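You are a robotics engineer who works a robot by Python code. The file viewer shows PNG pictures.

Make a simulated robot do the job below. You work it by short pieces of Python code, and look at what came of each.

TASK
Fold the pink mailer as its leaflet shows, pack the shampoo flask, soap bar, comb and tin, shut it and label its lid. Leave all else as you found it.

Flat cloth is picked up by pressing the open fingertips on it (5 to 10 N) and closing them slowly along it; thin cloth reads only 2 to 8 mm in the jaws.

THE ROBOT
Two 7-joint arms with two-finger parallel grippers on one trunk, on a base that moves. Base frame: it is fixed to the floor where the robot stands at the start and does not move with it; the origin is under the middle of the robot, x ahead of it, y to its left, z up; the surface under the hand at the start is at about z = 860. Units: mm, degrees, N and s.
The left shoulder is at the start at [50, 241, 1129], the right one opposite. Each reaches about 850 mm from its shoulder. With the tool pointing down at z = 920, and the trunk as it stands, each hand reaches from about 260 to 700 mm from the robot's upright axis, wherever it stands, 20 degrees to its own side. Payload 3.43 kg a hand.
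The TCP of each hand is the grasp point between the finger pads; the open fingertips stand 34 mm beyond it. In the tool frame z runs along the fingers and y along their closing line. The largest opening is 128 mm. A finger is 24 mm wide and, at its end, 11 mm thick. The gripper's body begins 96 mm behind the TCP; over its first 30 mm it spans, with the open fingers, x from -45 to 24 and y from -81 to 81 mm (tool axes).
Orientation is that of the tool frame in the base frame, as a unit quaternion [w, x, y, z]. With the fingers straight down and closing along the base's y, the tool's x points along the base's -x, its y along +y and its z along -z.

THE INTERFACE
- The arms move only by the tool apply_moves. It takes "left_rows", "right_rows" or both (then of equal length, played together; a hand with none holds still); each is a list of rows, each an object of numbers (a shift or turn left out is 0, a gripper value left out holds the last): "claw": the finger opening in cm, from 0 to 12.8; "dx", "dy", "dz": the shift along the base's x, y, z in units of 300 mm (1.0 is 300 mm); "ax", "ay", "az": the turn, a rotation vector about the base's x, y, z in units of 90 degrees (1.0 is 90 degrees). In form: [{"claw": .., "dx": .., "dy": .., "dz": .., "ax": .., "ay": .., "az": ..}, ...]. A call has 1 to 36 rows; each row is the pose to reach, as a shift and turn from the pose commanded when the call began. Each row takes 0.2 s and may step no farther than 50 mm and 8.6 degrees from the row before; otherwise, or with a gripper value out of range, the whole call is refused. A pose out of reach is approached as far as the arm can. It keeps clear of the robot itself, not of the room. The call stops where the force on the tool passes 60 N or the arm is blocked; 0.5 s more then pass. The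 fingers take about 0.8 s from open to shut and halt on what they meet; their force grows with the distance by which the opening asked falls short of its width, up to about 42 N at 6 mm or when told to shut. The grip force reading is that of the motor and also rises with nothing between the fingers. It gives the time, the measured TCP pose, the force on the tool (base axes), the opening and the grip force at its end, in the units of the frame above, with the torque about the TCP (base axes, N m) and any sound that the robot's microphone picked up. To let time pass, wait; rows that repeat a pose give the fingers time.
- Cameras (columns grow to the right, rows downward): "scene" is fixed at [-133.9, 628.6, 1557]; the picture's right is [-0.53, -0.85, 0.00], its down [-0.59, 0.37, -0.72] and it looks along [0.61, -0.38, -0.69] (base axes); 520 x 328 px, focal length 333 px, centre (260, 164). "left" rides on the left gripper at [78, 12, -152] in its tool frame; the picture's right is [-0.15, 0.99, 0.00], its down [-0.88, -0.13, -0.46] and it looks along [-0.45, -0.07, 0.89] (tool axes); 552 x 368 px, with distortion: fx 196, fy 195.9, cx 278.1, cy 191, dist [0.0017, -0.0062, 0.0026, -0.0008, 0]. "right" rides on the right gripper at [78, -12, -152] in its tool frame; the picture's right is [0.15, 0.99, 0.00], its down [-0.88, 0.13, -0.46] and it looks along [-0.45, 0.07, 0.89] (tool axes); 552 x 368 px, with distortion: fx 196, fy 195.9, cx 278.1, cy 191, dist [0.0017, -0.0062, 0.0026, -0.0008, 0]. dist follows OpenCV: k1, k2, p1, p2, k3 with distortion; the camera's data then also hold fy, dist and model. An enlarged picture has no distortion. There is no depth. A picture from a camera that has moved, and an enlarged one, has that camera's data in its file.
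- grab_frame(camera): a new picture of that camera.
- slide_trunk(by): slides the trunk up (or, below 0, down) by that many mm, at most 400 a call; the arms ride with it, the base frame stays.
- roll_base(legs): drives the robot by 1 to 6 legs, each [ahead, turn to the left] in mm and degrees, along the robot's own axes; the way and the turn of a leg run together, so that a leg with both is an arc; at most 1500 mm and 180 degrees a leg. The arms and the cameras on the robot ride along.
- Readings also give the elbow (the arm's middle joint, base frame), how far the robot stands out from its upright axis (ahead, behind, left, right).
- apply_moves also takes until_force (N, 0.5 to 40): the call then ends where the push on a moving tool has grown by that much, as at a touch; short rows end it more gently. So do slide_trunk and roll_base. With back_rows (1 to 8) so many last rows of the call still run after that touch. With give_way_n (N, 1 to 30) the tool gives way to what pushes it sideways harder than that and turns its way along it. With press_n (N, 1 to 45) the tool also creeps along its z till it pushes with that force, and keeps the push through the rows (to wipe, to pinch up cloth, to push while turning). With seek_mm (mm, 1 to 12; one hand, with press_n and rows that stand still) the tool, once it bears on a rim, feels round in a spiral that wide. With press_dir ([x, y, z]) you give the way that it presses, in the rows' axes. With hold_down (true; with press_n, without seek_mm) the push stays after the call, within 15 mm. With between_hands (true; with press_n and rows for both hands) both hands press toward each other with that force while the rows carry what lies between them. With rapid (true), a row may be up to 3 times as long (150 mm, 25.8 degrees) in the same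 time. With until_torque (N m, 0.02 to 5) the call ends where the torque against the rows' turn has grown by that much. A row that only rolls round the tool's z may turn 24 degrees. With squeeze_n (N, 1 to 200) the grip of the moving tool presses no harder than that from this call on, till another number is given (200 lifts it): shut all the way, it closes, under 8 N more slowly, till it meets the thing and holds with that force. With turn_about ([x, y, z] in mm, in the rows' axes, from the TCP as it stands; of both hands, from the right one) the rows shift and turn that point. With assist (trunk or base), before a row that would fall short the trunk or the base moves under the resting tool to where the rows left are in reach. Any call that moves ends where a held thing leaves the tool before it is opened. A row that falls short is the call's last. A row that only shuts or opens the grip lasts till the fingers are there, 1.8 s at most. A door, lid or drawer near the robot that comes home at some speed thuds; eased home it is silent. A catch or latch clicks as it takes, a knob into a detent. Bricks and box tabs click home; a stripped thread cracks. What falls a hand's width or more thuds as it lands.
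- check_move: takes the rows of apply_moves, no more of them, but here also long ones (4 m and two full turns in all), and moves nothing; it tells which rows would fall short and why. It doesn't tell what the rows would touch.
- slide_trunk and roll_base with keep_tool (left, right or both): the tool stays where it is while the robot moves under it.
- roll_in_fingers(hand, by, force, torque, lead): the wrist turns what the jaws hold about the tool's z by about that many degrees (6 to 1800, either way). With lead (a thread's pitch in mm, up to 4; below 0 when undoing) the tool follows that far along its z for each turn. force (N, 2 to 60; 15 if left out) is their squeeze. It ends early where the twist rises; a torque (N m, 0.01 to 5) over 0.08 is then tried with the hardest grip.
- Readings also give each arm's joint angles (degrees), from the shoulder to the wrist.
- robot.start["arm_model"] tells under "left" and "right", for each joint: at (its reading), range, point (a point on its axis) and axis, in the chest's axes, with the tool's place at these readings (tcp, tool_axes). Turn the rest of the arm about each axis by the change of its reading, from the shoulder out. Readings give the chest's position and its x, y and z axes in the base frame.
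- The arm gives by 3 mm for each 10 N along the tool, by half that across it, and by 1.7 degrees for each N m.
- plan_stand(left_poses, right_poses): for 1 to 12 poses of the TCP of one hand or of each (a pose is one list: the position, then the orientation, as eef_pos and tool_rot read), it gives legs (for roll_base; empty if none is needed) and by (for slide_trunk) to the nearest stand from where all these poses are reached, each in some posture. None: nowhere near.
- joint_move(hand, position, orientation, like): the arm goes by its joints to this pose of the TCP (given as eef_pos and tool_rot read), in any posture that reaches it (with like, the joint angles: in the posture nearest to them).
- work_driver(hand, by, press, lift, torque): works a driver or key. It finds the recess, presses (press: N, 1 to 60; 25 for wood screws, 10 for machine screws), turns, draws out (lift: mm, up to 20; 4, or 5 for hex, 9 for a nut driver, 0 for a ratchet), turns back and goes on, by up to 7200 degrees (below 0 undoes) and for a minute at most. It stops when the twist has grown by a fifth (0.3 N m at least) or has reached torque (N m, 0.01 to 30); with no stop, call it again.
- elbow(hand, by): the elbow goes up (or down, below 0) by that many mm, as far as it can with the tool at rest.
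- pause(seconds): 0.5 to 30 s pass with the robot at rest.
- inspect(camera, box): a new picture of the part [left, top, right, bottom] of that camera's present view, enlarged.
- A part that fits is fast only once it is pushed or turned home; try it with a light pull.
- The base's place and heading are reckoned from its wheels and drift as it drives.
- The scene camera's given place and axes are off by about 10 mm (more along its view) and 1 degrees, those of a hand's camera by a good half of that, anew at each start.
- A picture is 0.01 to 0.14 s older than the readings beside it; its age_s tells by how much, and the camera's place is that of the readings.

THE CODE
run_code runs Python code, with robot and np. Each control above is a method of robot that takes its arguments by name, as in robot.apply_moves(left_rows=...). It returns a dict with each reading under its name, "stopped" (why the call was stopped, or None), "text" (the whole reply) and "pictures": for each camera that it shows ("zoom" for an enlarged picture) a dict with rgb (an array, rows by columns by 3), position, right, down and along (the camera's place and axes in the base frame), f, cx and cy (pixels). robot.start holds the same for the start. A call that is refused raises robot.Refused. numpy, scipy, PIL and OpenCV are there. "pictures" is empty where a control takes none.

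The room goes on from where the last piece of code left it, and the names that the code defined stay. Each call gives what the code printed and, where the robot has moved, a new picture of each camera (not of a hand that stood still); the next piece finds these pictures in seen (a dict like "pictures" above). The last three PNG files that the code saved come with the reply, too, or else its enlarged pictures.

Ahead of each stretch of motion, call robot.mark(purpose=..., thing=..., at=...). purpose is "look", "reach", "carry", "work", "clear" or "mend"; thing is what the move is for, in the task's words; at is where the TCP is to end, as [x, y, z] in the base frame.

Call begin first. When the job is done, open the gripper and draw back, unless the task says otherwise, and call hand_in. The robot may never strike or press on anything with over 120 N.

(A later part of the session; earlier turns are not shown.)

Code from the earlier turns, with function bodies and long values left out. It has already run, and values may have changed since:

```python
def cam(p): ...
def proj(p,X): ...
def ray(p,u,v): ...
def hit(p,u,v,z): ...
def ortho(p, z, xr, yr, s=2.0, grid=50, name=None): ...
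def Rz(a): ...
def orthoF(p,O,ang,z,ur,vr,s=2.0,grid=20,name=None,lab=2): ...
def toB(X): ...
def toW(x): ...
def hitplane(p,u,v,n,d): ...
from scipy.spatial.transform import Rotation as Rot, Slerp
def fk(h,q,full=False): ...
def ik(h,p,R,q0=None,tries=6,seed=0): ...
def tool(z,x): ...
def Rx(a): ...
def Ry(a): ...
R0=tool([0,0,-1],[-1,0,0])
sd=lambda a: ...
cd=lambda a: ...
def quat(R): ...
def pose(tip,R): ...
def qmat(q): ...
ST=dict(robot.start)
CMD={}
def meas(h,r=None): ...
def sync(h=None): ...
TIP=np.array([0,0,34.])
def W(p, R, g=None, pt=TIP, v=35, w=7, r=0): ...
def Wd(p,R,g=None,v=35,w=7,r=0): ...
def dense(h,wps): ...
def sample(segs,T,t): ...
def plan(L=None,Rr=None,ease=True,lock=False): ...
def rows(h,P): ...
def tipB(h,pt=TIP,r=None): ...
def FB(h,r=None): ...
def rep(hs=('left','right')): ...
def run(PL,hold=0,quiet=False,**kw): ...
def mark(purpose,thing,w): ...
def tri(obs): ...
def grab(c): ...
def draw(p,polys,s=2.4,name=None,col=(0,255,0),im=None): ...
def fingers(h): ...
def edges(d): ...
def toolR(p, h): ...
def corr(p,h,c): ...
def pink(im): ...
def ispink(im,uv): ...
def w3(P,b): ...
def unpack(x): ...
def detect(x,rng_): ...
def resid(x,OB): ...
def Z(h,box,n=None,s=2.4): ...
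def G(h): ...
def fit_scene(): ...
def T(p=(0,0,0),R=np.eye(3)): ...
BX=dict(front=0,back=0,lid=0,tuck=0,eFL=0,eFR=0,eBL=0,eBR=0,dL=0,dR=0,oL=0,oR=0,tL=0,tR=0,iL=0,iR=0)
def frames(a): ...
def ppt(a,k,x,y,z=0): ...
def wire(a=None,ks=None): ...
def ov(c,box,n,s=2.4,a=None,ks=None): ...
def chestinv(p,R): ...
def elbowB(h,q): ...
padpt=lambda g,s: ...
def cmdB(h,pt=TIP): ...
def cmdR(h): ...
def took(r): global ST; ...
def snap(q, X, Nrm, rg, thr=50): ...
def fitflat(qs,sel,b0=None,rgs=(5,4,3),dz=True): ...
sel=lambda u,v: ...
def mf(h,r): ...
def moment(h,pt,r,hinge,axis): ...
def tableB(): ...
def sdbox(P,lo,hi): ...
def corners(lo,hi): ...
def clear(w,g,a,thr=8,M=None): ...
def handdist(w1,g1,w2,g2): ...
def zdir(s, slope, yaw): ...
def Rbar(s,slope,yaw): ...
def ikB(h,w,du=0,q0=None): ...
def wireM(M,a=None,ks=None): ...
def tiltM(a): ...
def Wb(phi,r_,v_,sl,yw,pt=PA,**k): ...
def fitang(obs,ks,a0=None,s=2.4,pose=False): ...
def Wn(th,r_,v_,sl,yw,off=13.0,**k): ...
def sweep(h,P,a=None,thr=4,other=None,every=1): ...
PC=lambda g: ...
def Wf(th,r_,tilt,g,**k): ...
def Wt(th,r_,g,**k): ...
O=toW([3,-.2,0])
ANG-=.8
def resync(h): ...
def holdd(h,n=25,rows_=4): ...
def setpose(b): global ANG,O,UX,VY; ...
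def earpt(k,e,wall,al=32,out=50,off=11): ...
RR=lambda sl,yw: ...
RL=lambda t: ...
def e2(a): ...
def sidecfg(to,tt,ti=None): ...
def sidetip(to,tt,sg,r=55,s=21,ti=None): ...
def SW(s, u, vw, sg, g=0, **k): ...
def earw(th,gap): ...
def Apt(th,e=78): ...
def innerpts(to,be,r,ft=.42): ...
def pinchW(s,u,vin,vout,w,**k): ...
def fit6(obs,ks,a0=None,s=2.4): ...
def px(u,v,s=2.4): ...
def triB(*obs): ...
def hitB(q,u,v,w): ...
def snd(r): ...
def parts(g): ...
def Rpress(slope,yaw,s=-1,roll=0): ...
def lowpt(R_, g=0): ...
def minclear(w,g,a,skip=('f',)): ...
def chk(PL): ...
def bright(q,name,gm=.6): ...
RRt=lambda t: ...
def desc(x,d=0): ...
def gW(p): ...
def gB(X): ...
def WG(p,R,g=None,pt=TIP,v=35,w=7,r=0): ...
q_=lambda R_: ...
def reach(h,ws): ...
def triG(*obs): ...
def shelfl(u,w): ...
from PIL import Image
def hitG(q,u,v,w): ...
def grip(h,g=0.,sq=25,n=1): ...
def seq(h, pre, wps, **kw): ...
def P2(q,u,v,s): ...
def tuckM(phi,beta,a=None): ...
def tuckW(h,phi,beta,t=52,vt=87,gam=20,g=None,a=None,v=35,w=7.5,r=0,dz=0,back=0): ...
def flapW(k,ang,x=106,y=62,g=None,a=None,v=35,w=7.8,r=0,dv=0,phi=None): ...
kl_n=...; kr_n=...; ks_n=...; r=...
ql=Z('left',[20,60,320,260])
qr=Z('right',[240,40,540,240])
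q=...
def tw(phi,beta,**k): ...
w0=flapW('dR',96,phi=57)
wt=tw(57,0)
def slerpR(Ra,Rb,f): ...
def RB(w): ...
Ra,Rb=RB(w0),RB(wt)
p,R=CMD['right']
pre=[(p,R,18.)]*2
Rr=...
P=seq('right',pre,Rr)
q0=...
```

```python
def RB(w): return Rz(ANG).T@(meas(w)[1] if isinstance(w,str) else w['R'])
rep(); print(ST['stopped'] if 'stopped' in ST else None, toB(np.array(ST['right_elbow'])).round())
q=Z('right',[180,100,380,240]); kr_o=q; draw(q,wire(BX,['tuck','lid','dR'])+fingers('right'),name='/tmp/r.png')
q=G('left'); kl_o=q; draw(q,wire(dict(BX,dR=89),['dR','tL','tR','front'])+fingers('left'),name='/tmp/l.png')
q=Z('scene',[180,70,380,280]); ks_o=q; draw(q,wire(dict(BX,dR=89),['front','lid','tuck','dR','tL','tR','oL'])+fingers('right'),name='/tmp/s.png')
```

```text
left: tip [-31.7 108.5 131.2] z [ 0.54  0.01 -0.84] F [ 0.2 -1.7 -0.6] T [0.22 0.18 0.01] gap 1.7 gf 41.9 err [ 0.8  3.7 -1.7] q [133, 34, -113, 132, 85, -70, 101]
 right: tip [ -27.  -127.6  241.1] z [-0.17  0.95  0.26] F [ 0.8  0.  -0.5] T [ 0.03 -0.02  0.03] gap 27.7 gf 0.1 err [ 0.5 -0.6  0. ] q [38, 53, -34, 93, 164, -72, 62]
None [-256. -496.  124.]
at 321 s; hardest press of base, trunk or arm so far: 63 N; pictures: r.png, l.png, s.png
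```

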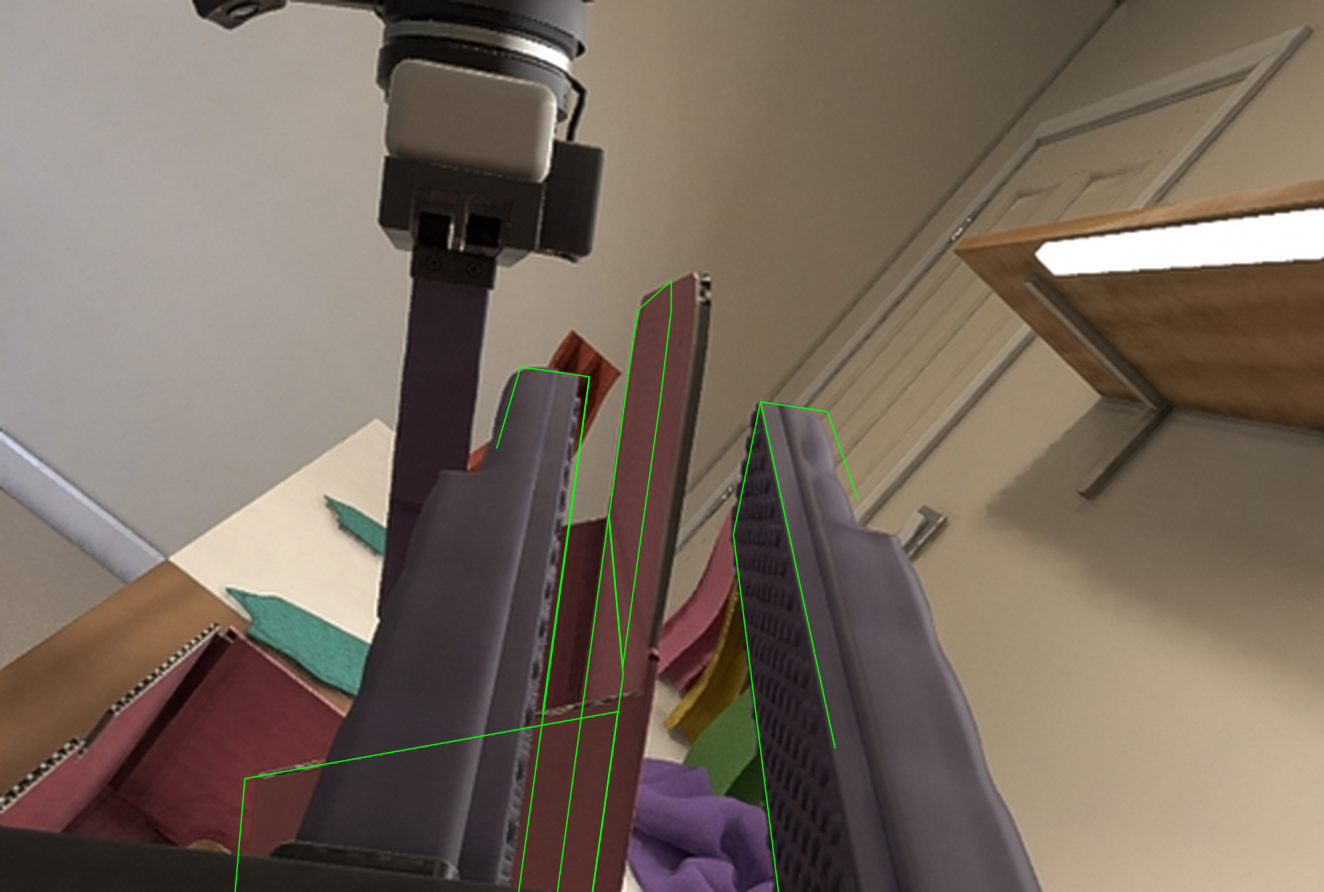

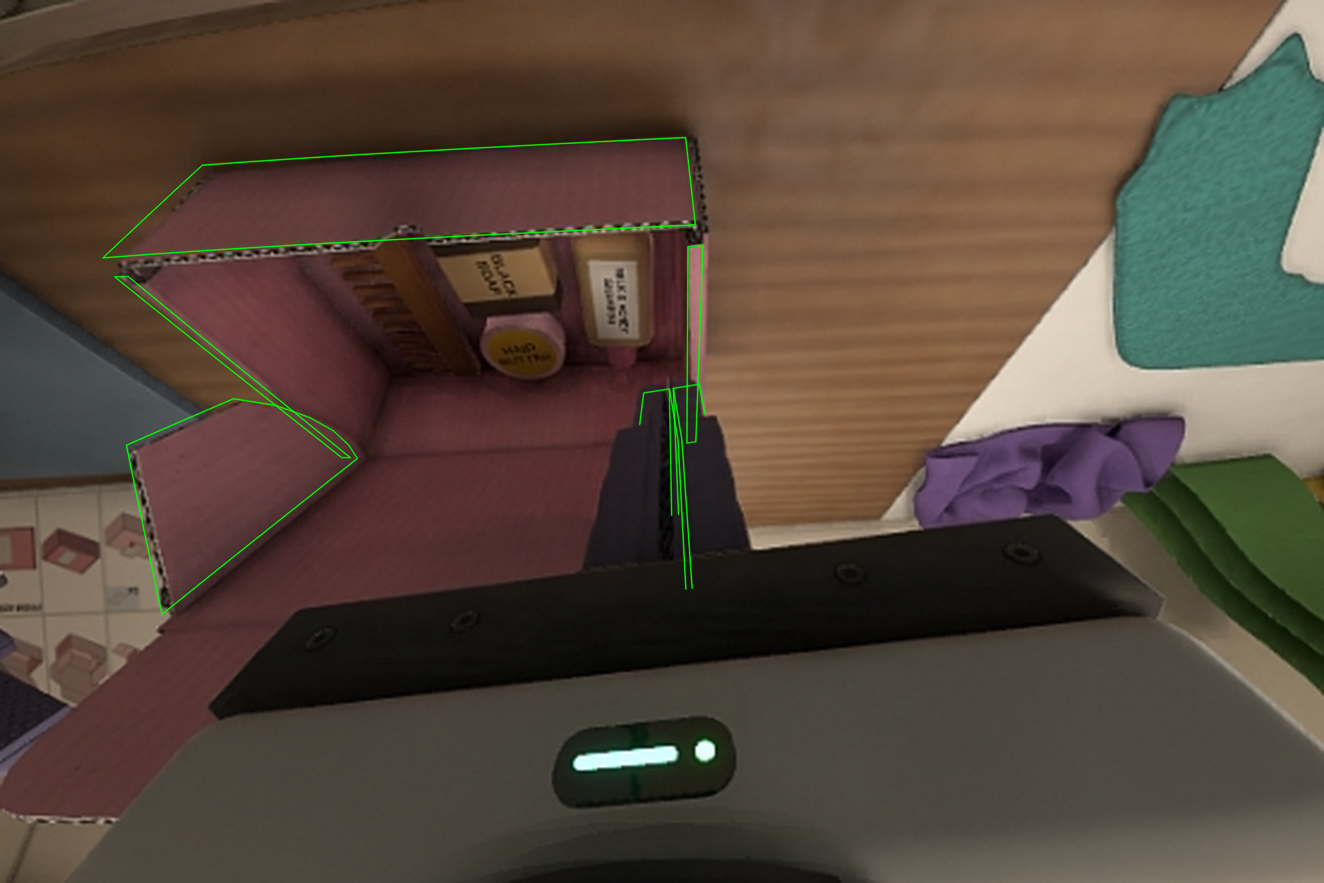

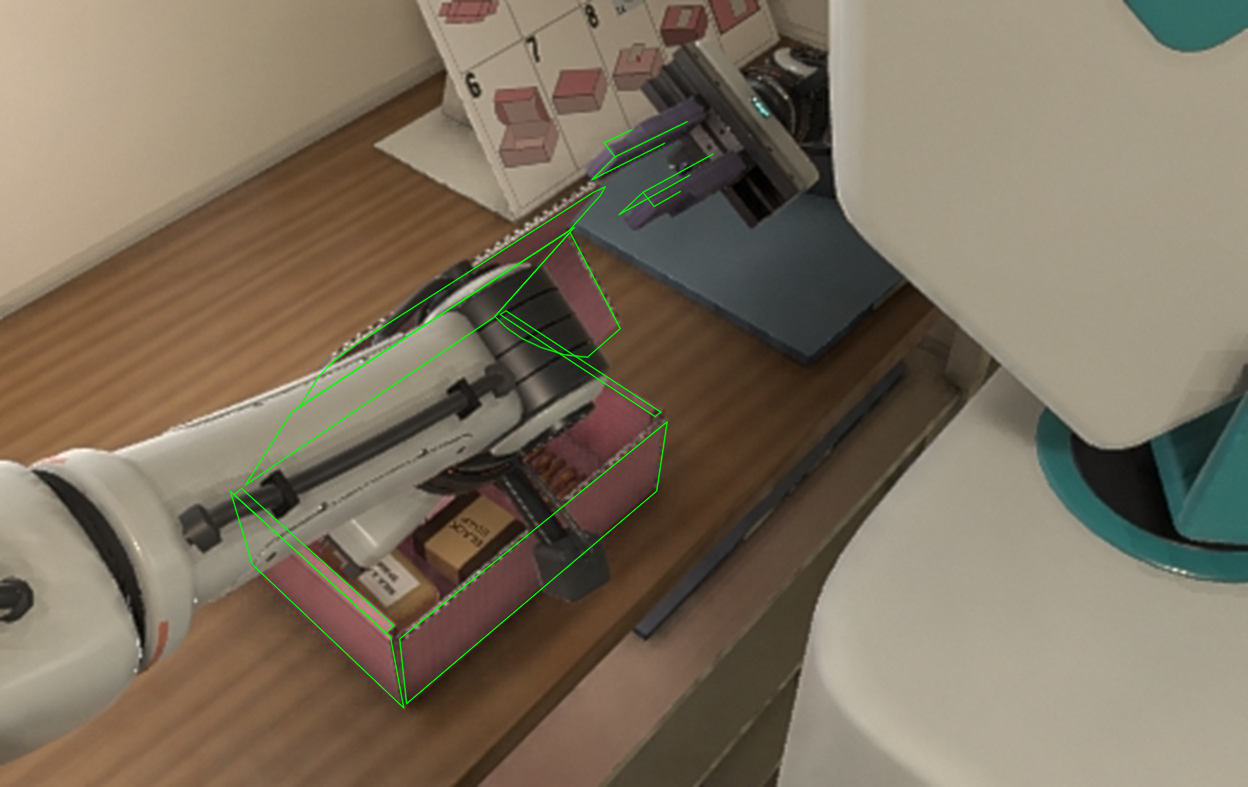

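```python
obs=[(kr_o,654,657,'lid',153,-112),(kr_o,641,693,'dR',146,0),(kr_o,252,779,'dR',122,-68),(kr_o,218,627,'front',-77.2,121.5),
     (kl_o,703,224,'front',-77.2,121.5),(kl_o,117,267,'front',-77.2,-121.5),(kl_o,696,141,'front',0,121.5),(kl_o,208,176,'front',0,-121.5),(kl_o,133,450,'dR',122,-68),(kl_o,240,402,'dR',68,-68),(kl_o,158,630,'lid',153,-112),(kl_o,362,458,'lid',0,-112),
     (ks_o,662,416,'front',-77.2,-121.5),(ks_o,396,636,'front',-77.2,121.5),(ks_o,620,326,'dR',122,-68)]
a=fitang(obs,['lid','dR','back'],dict(BX,dR=89),pose=True)
a=fitang(obs[:4],['lid'],dict(BX,dR=89),pose=True)
print(triB((kr_o,654,657),(kl_o,158,630)),ppt(BX,'lid',153,-112).round(1))
print(triB((kr_o,252,779),(kl_o,133,450)),ppt(dict(BX,dR=89),'dR',122,-68).round(1))
# tuck edge seen by the right camera, in the plane v=-106.7
def hitV(q,u,v,vv):
    a_,b_=hitB(q,u,v,0.),hitB(q,u,v,100.); return (a_+(b_-a_)*(vv-a_[1])/(b_[1]-a_[1])).round(1)
def toLid(p,phi): L=tuckM(phi,0)[0]; return (np.linalg.inv(L)@np.r_[p,1])[:3].round(1)
for x in [(655,650,-106.7),(706,305,-106.7),(706,275,-101),(654,657,-112),(641,693,-113),(252,779,-114)]:
    try: p_=hitV(kr_o,*x); print(x,p_,toLid(p_,57))
    except Exception as e: print(e)
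```

```text
{'lid': 26.4, 'dR': 90.0, 'back': 95.0} [3.1 3.  1.1] [3.8 3.1 0.4 3.  0.9 2.3 2.5 1.3 1.3 1.3 1.8 2.8 0.7 3.6 3.1]
{'lid': 30.3} [-1.7  5.1  0.1] [2.4 1.7 2.2 0.4]
(array([  -2.71151782, -107.74012213,  209.42402845]), [2.3, 2.3]) [  -5.1 -112.   206.1]
(array([ -44.26093182, -109.42674977,  145.70351682]), [0.5, 0.5]) [ -45.3 -113.2  143.1]
(655, 650, -106.7) [  -2.6 -106.7  212.6] [ 156.5 -106.7   -5.5]
(706, 305, -106.7) [ -37.  -106.7  265.9] [ 219.9 -106.7   -5.7]
(706, 275, -101) [ -40.3 -101.   270.3] [ 225.4 -101.    -5.3]
(654, 657, -112) [  -2.9 -112.   212.3] [ 156.4 -112.    -5.1]
(641, 693, -113) [  -0.5 -113.   205.8] [ 149.6 -113.    -3.5]
(252, 779, -114) [ -43.9 -114.   148.2] [ 125.  -114.    64.2]
at 321 s; hardest press of base, trunk or arm so far: 63 N; pictures: none, as the robot has not moved
```

```python
setpose(np.r_[toW([1,2,0])[:2],ANG+0.8]); O[2]=861.5; BX.update(dR=89.5,dL=96); PH=57.8; BX['lid']=tuckM(PH,0)[2]
draw(kr_o,wire(BX,['tuck','lid','dR','front'])+fingers('right'),name='/tmp/r0.png')
Rr=[tw(PH,0,back=20,g=24,v=18),tw(PH,0,vt=87.5,g=20,v=14)]
P=plan(None,Rr); sweep('right',P['right'],thr=5)
if chk(P):
    r=run(P,squeeze_n=200); print(r['stopped']); snd(r)
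    q=Z('right',[200,120,360,240]); kr_p=q; draw(q,wire(BX,['tuck','lid','dR'])+fingers('right'),name='/tmp/r.png')
    q=Z('left',[0,200,150,368]); kl_p=q; draw(q,wire(BX,['tuck','lid','dR'])+fingers('right'),name='/tmp/l.png')
```

```text
4 rows: every row is in reach
t 322.0
 right: tip [-32.2 -87.5 252. ] z [-0.17  0.95  0.26] F [ 0.5 -0.1 -0.2] T [0.01 0.02 0.  ] gap 19.5 gf 0.0 err [ 0.2  0.  -1.5] q [36, 43, -26, 96, 153, -69, 72]
None
sound: []
at 322 s; hardest press of base, trunk or arm so far: 63 N; pictures: scene, right, r0.png, r.png, l.png
```

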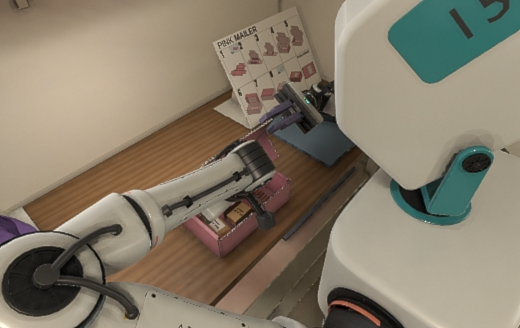

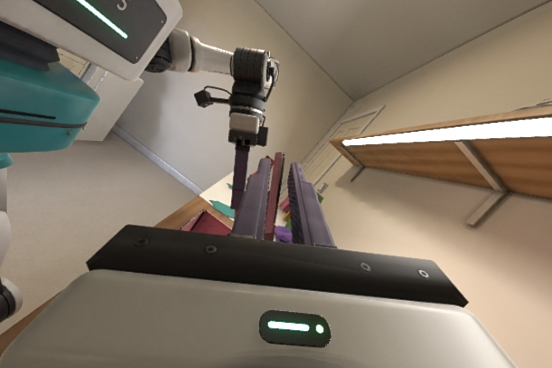

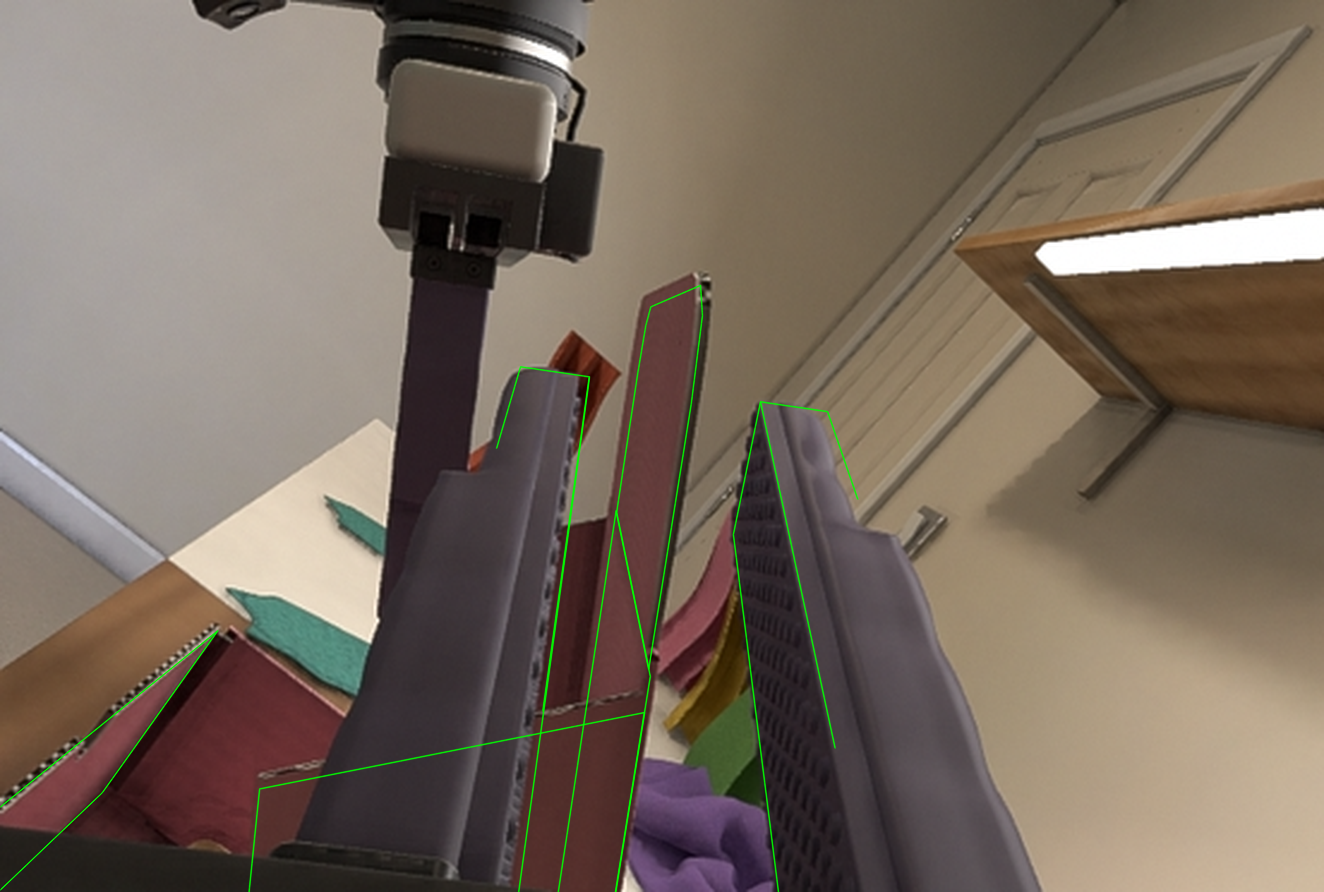

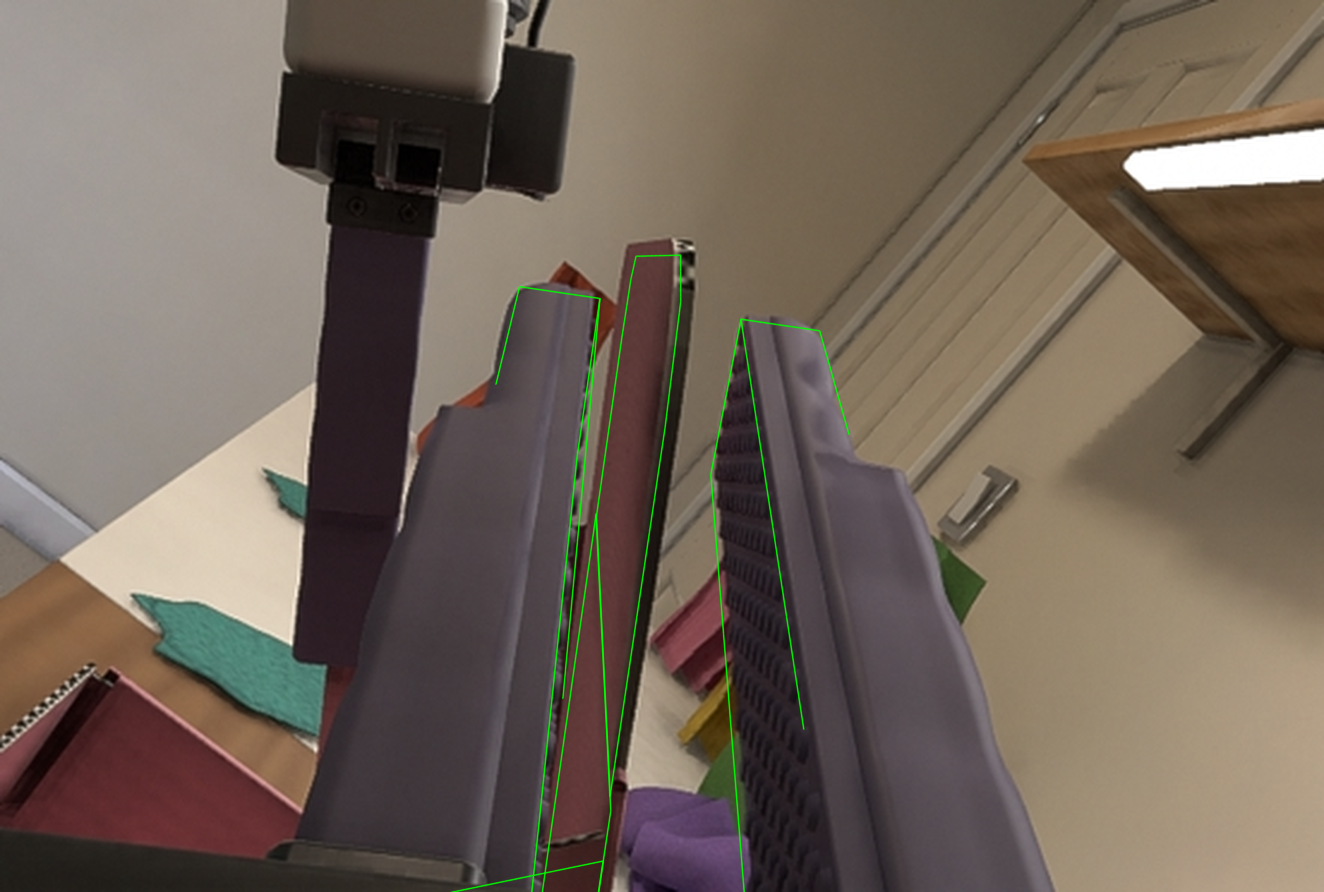

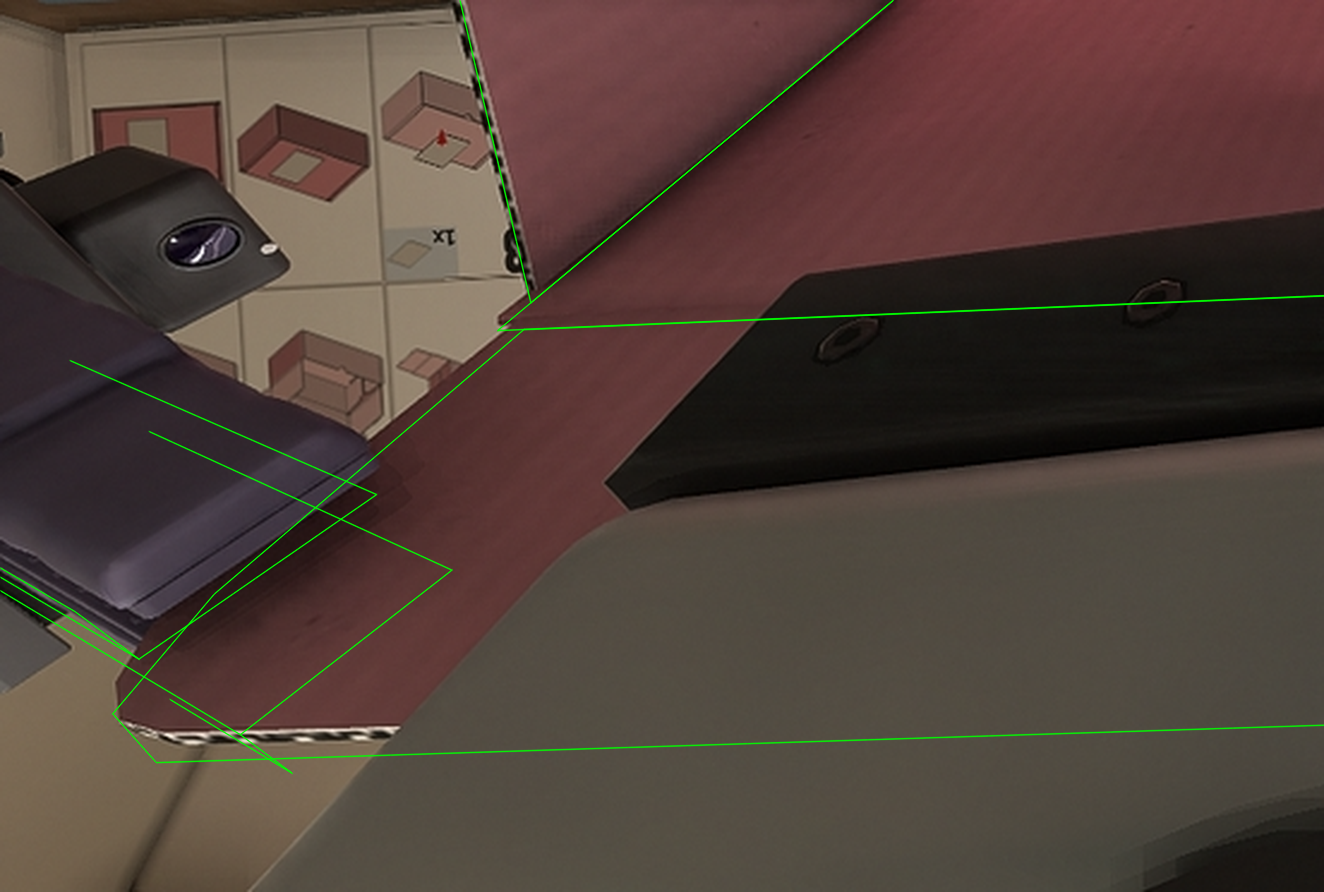

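```python
w_=tw(PH,0,t=56.5,vt=87.5)
mark('work','tuck flap',w_)
r=run({'right':[(w_['p'],w_['R'],14.),(w_['p'],w_['R'],0.)]},squeeze_n=200); rep(['left'])
if 0.8<ST['right_finger_gap']<5:
    pl,Rl=meas('left'); wl=flapW('dL',91.5,phi=PH); print(toB(wl['p']+wl['R']@TIP))
    pre=[(CMD['left'][0],CMD['left'][1],16.),(wl['p'],wl['R'],16.),(wl['p'],wl['R'],16.)]
    L=[flapW('dL',91,x=138,phi=PH,g=16,v=20,r=.8),W([-58,165,185],Ry(-24)@R0,10,v=30,w=7,r=1.)]
    P=seq('left',pre,L); sweep('left',P['left'][3:],a=dict(BX,dL=90),thr=4)
    if chk(P):
        mark('clear','left dust flap',L[-1]); r=run(P); print(r['stopped']); snd(r); rep(['right'])
        BX['dL']=89.5
        q=G('left'); kl_q=q; draw(q,wire(BX,['dL','dR','tL','tR','front','lid'])+fingers('left'),name='/tmp/l.png')
        q=Z('scene',[130,70,330,280]); ks_q=q; draw(q,wire(BX,['front','lid','tuck','dL','dR','tL','tR','oL']),name='/tmp/s.png')
```

```text
t 322.7
 right: tip [-32.4 -85.9 254.3] z [-0.17  0.95  0.26] F [ 0.1  0.3 -0.4] T [ 0.02 -0.03  0.02] gap 1.8 gf 41.8 err [ 1.2  1.6 -1.4] q [35, 42, -25, 97, 152, -69, 74]
 left: tip [-31.1 107.1 129.9] z [ 0.54  0.   -0.84] F [ 1.  -0.4 -0.8] T [0.22 0.18 0.  ] gap 1.7 gf 41.9 err [ 0.9  3.7 -1.5] q [133, 35, -113, 132, 85, -70, 101]
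[-31.86151636 111.47665226 134.438383  ]
8 rows: every row is in reach
t 325.8
 left: tip [-57.8 167.7 183.6] z [ 0.41 -0.   -0.91] F [-1.1 -0.2  0.1] T [-0.02  0.01 -0.03] gap 9.5 gf 0.1 err [ 0.2  2.7 -1.5] q [140, 48, -109, 127, 104, -80, 73]
None
sound: []
 right: tip [-32.8 -86.2 254.5] z [-0.16  0.95  0.26] F [ 0.5 -0.1  0.2] T [-0.02 -0.05 -0.1 ] gap 1.8 gf 41.6 err [ 0.7  1.3 -1.2] q [35, 42, -25, 97, 151, -69, 74]
at 326 s; hardest press of base, trunk or arm so far: 63 N; pictures: scene, right, left, l.png, s.png
```

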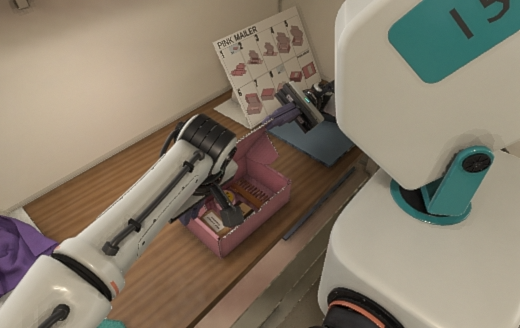

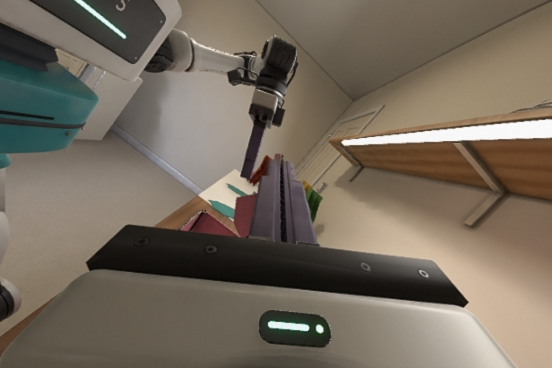

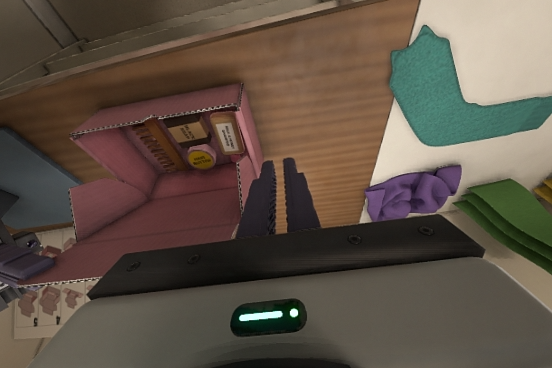

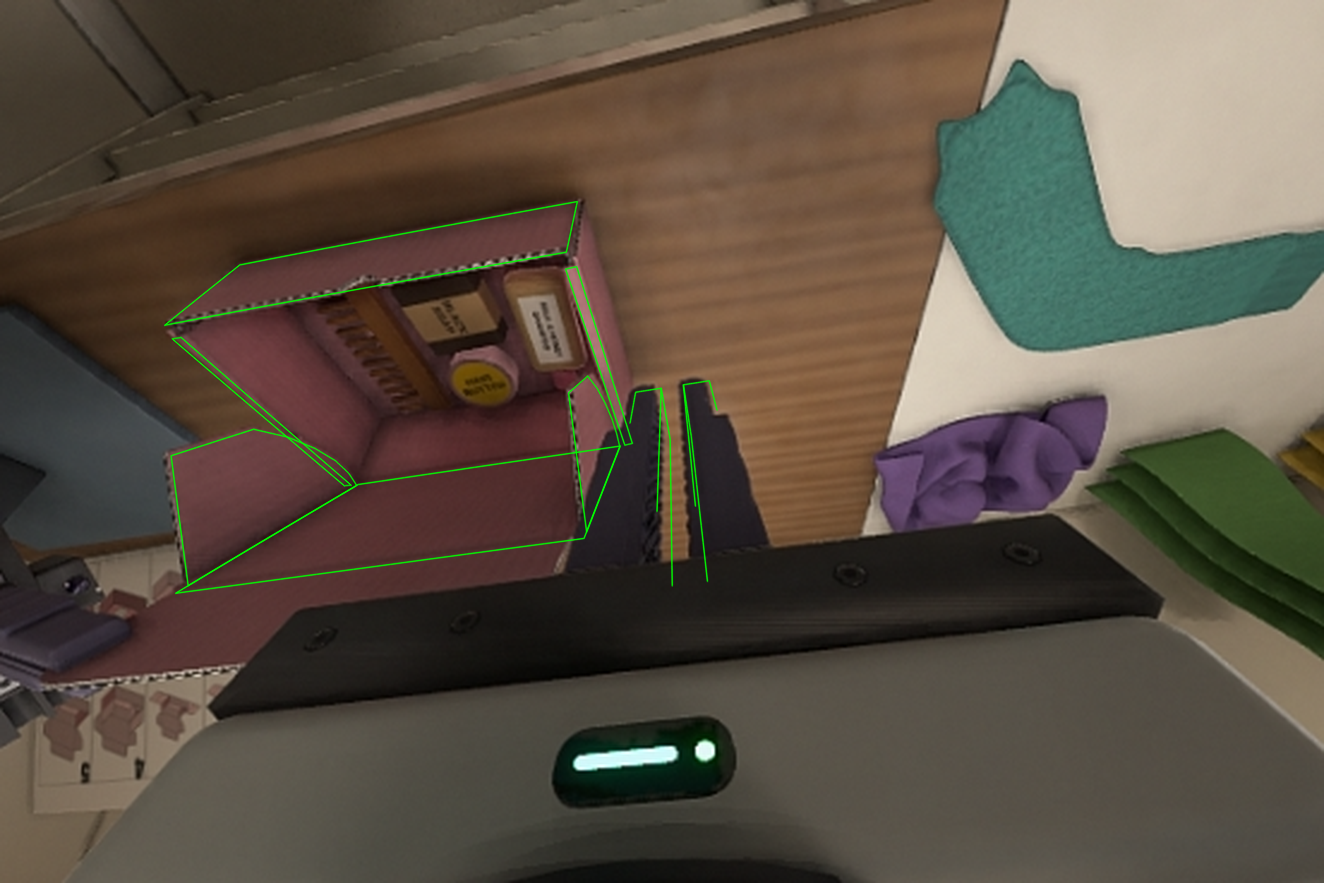

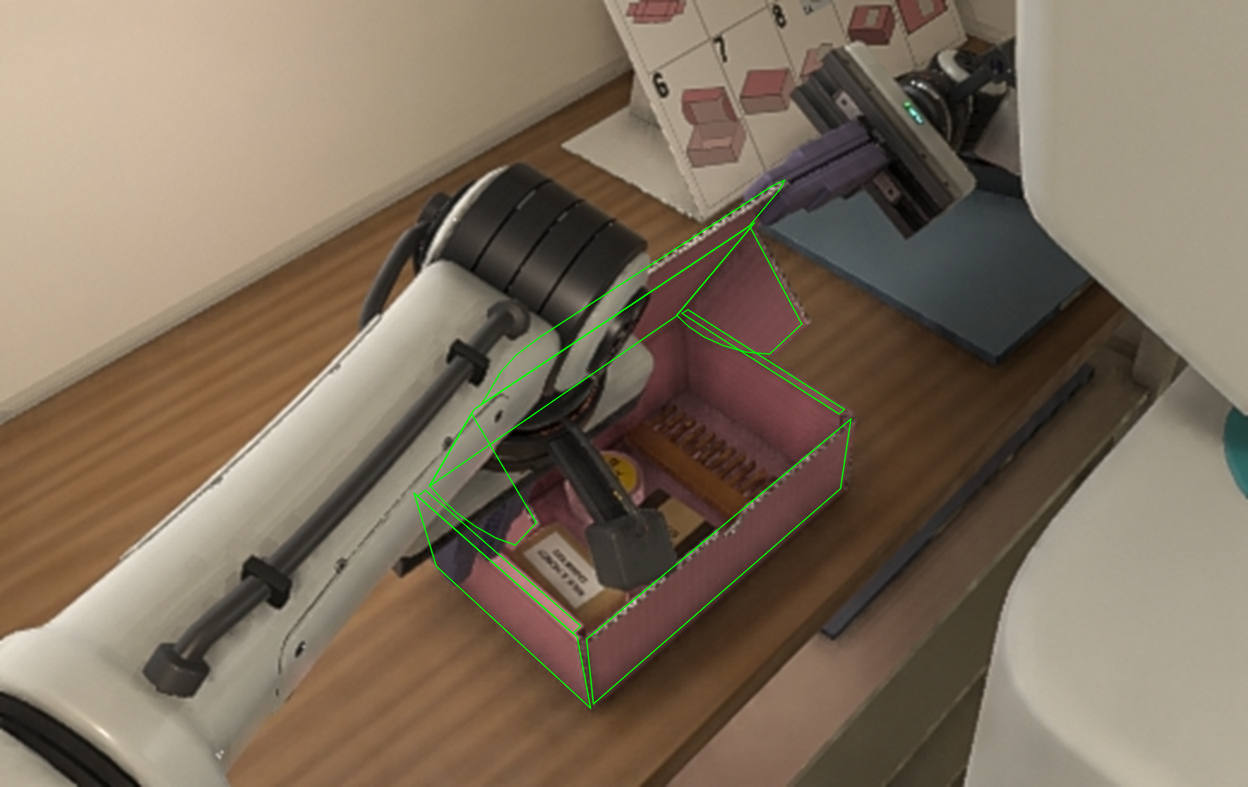

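```python
fs=np.linspace(0,1,9)[1:]
sched=[(PH+(33-PH)*f,100*f) for f in fs]
Rr=[tw(p_,b_,t=56.5-1.0*f,vt=87.5,g=0,w=7.2) for (p_,b_),f in zip(sched,fs)]
Lp=[(-55,168,195,21),(-50,166,205,18),(-46,160,213,14),(-42,148,216,10),(-39,126,214,7),(-37,96,208,4),(-35,62,198,2),(-34,30,184,0)]
L=[W(x[:3],Ry(-x[3])@R0,0,v=30) for x in Lp]
P=plan(L,Rr,lock=True); n=len(P['left'])
for i in range(0,n,2):
    pr,Rr_,_=P['right'][i]; f=min(1,(i+.5)/(n-1)); ph,be=PH+(33-PH)*f,100*f
    a=dict(BX,lid=tuckM(ph,be)[2],tuck=be); pl,Rl,gl=P['left'][i]
    print(i,round(ph),round(be),'L:',clear(dict(p=pl,R=Rl),gl,a,20),'| R:',clear(dict(p=pr,R=Rr_),2,a,2),handdist(dict(p=pl,R=Rl),gl,dict(p=pr,R=Rr_),2))
if chk(P):
    mark('work','tuck flap',Rr[-1]); r=run(P,hold=1); print(r['stopped']); snd(r); print(toB(np.array(ST['right_elbow'])).round())
    BX.update(lid=tuckM(33,100)[2],tuck=100)
    q=G('left'); kl_r=q; draw(q,wire(BX,['tuck','tL','tR','front','lid']),name='/tmp/l.png')
    q=Z('scene',[160,130,310,270]); ks_r=q; draw(q,wire(BX,['front','lid','tuck','dL','tL','oL']),name='/tmp/s.png')
    q=Z('right',[180,100,380,240]); kr_r=q; draw(q,wire(BX,['tuck','lid','dR','front','oR']),name='/tmp/r.png')
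```

```text
0 57 3 L:  | R: f+/tuck:0 f-/tuck:-0 196
2 54 14 L:  | R: f+/tuck:1 f-/tuck:-0 201
4 52 25 L:  | R: f+/tuck:1 f-/tuck:-0 206
6 49 36 L:  | R: f+/tuck:1 f-/tuck:-1 211
8 46 47 L:  | R: f+/tuck:1 f-/tuck:-1 214
10 43 58 L:  | R: f+/tuck:2 f-/tuck:-1 210
12 41 69 L:  | R: f+/tuck:2 f-/tuck:-1 190
14 38 81 L:  | R: f+/tuck:2 f-/tuck:-2 166
16 35 92 L:  | R: f-/tuck:-2 141
18 33 100 L:  | R: f-/tuck:-2 f-/dR:2 123
19 rows: every row is in reach
t 330.0
 left: tip [-35.1  31.6 183. ] z [ 0.    0.01 -1.  ] F [ 0.8  0.1 -0.1] T [ 0.01 -0.05 -0.03] gap 0.0 gf 29.0 err [-1.3  1.4 -1. ] q [127, 15, -105, 87, 125, -89, 64]
 right: tip [-74.9 -86.6 110.2] z [-0.12  0.95 -0.28] F [-1.1  0.6  1.1] T [ 0.18  0.18 -0.02] gap 1.8 gf 41.8 err [-0.9  0.9 -0.3] q [21, 32, -5, 110, 109, -90, -30]
None
sound: []
[-289. -420.   31.]
at 330 s; hardest press of base, trunk or arm so far: 63 N; pictures: scene, right, left, l.png, s.png, r.png
```

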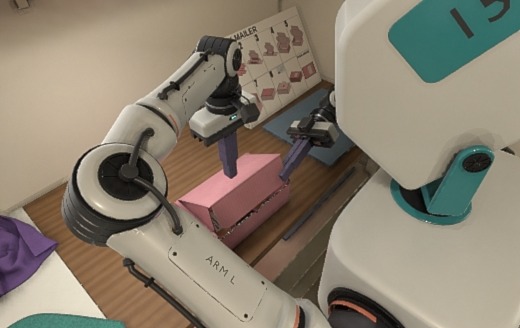

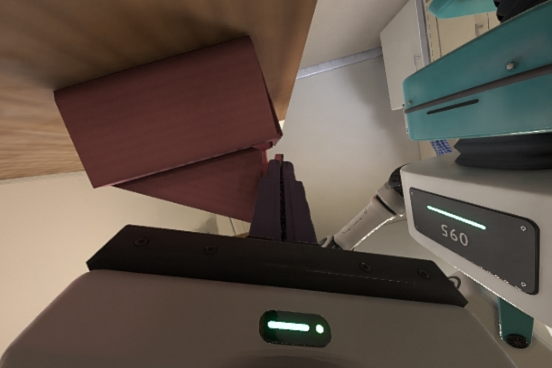

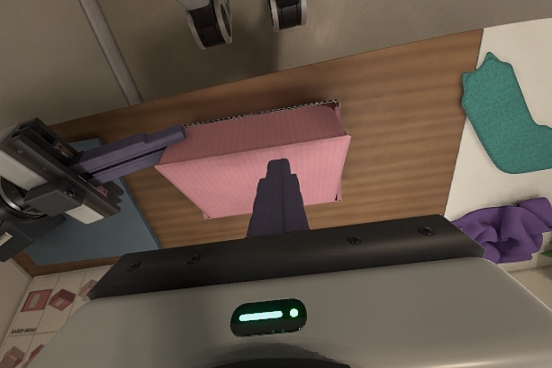

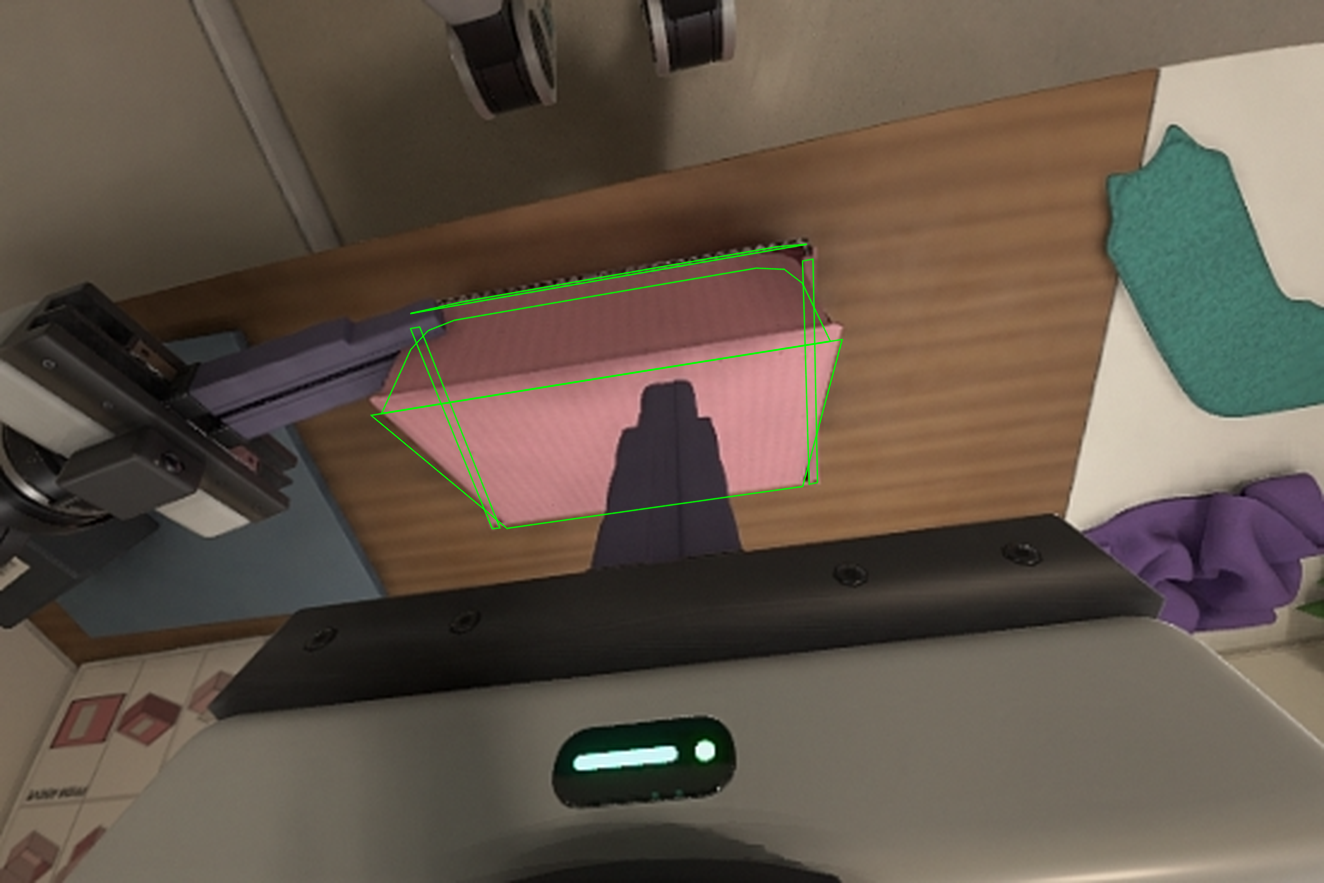

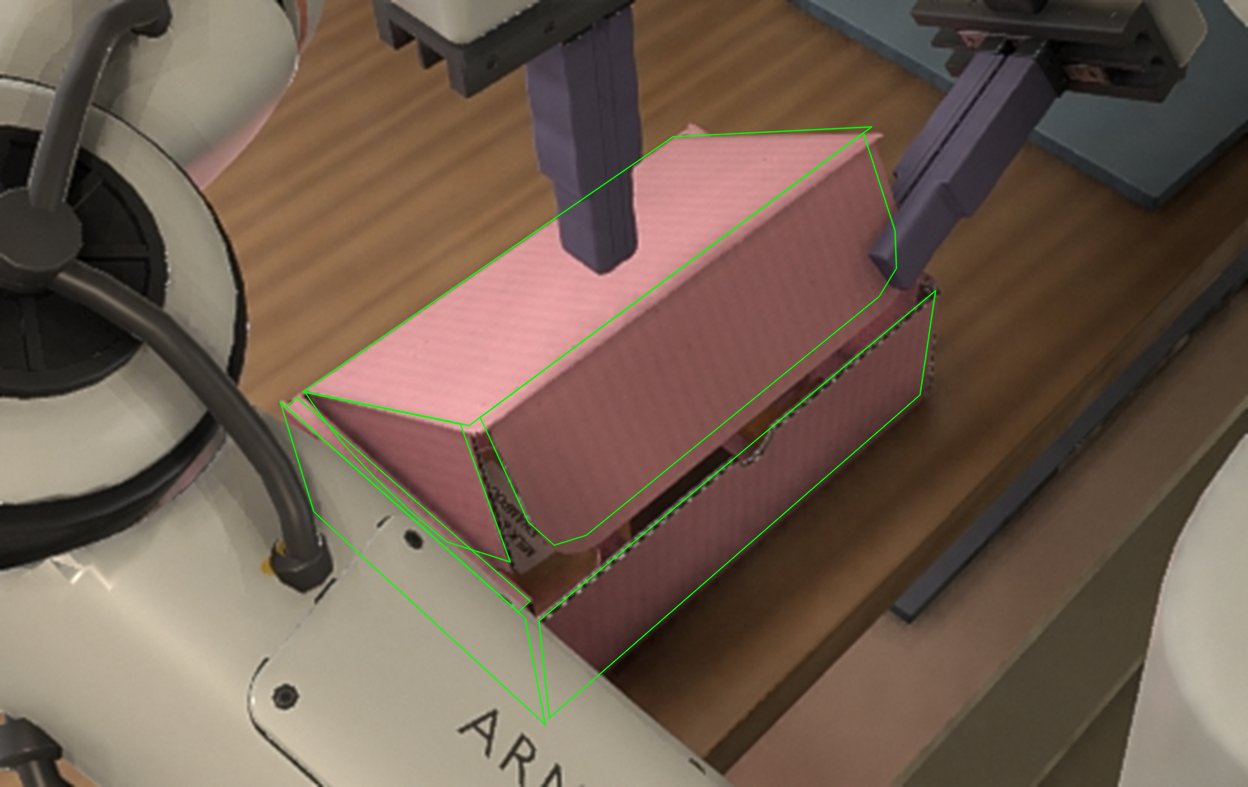

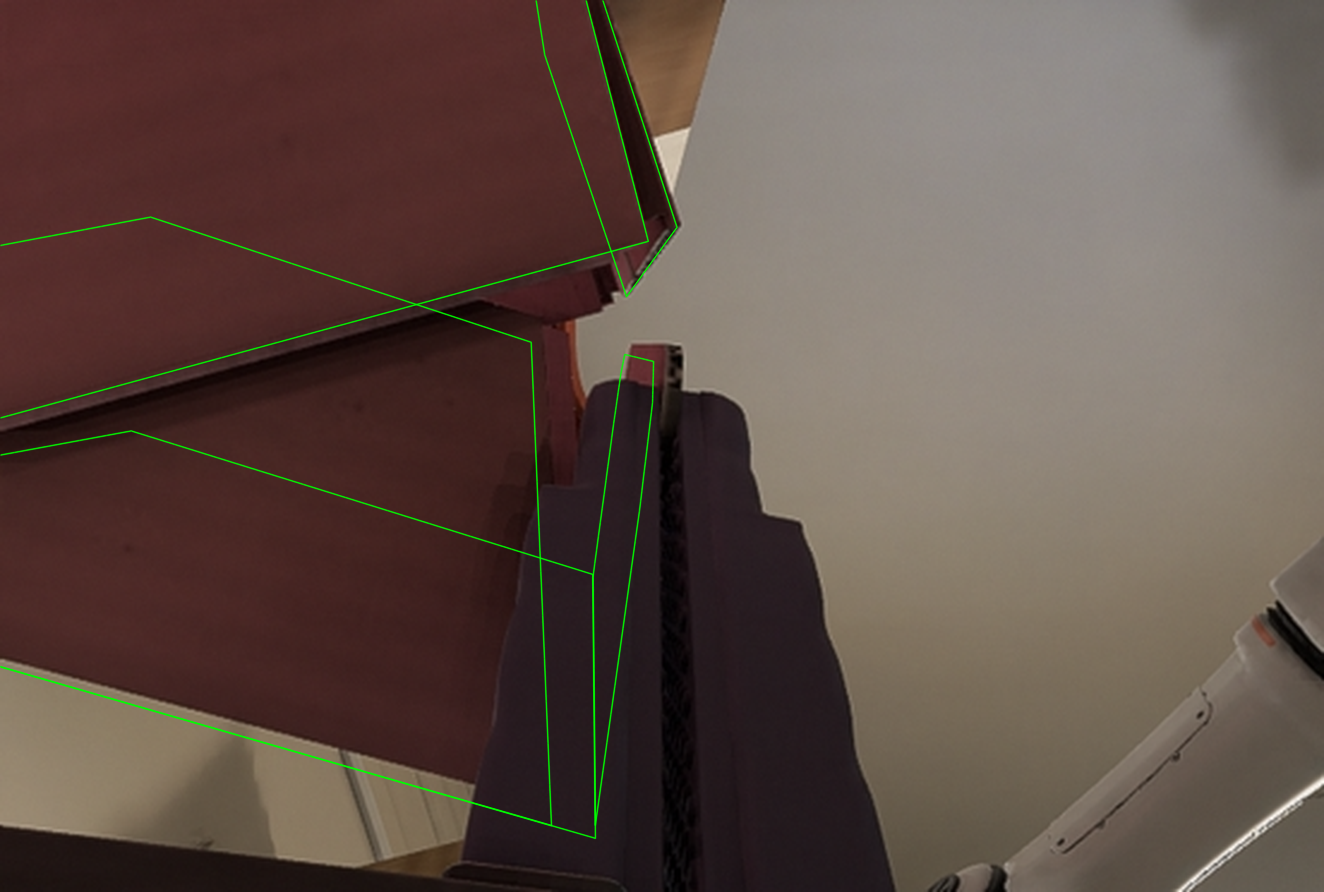

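```python
Rr=[tw(31.5,102,t=55.5,vt=87.5,g=0,v=4),tw(29.5,103.5,t=55.5,vt=87.5,g=0,v=4)]
P=plan(None,Rr)
if chk(P):
    r=run(P,hold=1); print(r['stopped']); snd(r)
    print((tuckM(29.5,103.5)[1]@[72,0,-1.1,1])[:3].round(1))
    q=Z('left',[170,85,360,150]); kl_s=q; bright(q,'/tmp/l.png')
    q=Z('scene',[160,130,310,270]); ks_s=q; draw(q,wire(BX,['front']),name='/tmp/s.png')
    q=Z('right',[240,120,320,190]); kr_s=q; bright(q,'/tmp/r.png')
```

```text
4 rows: every row is in reach
t 331.3
 right: tip [-74.8 -86.6  97.8] z [-0.09  0.95 -0.3 ] F [ 0.1  0.3 -0.2] T [0.03 0.3  0.14] gap 1.8 gf 42.0 err [-2.1  1.  -2.3] q [19, 31, -4, 111, 106, -89, -36]
None
sound: []
[-78.    0.   84.5]
at 331 s; hardest press of base, trunk or arm so far: 63 N; pictures: scene, right, l.png, s.png, r.png
```

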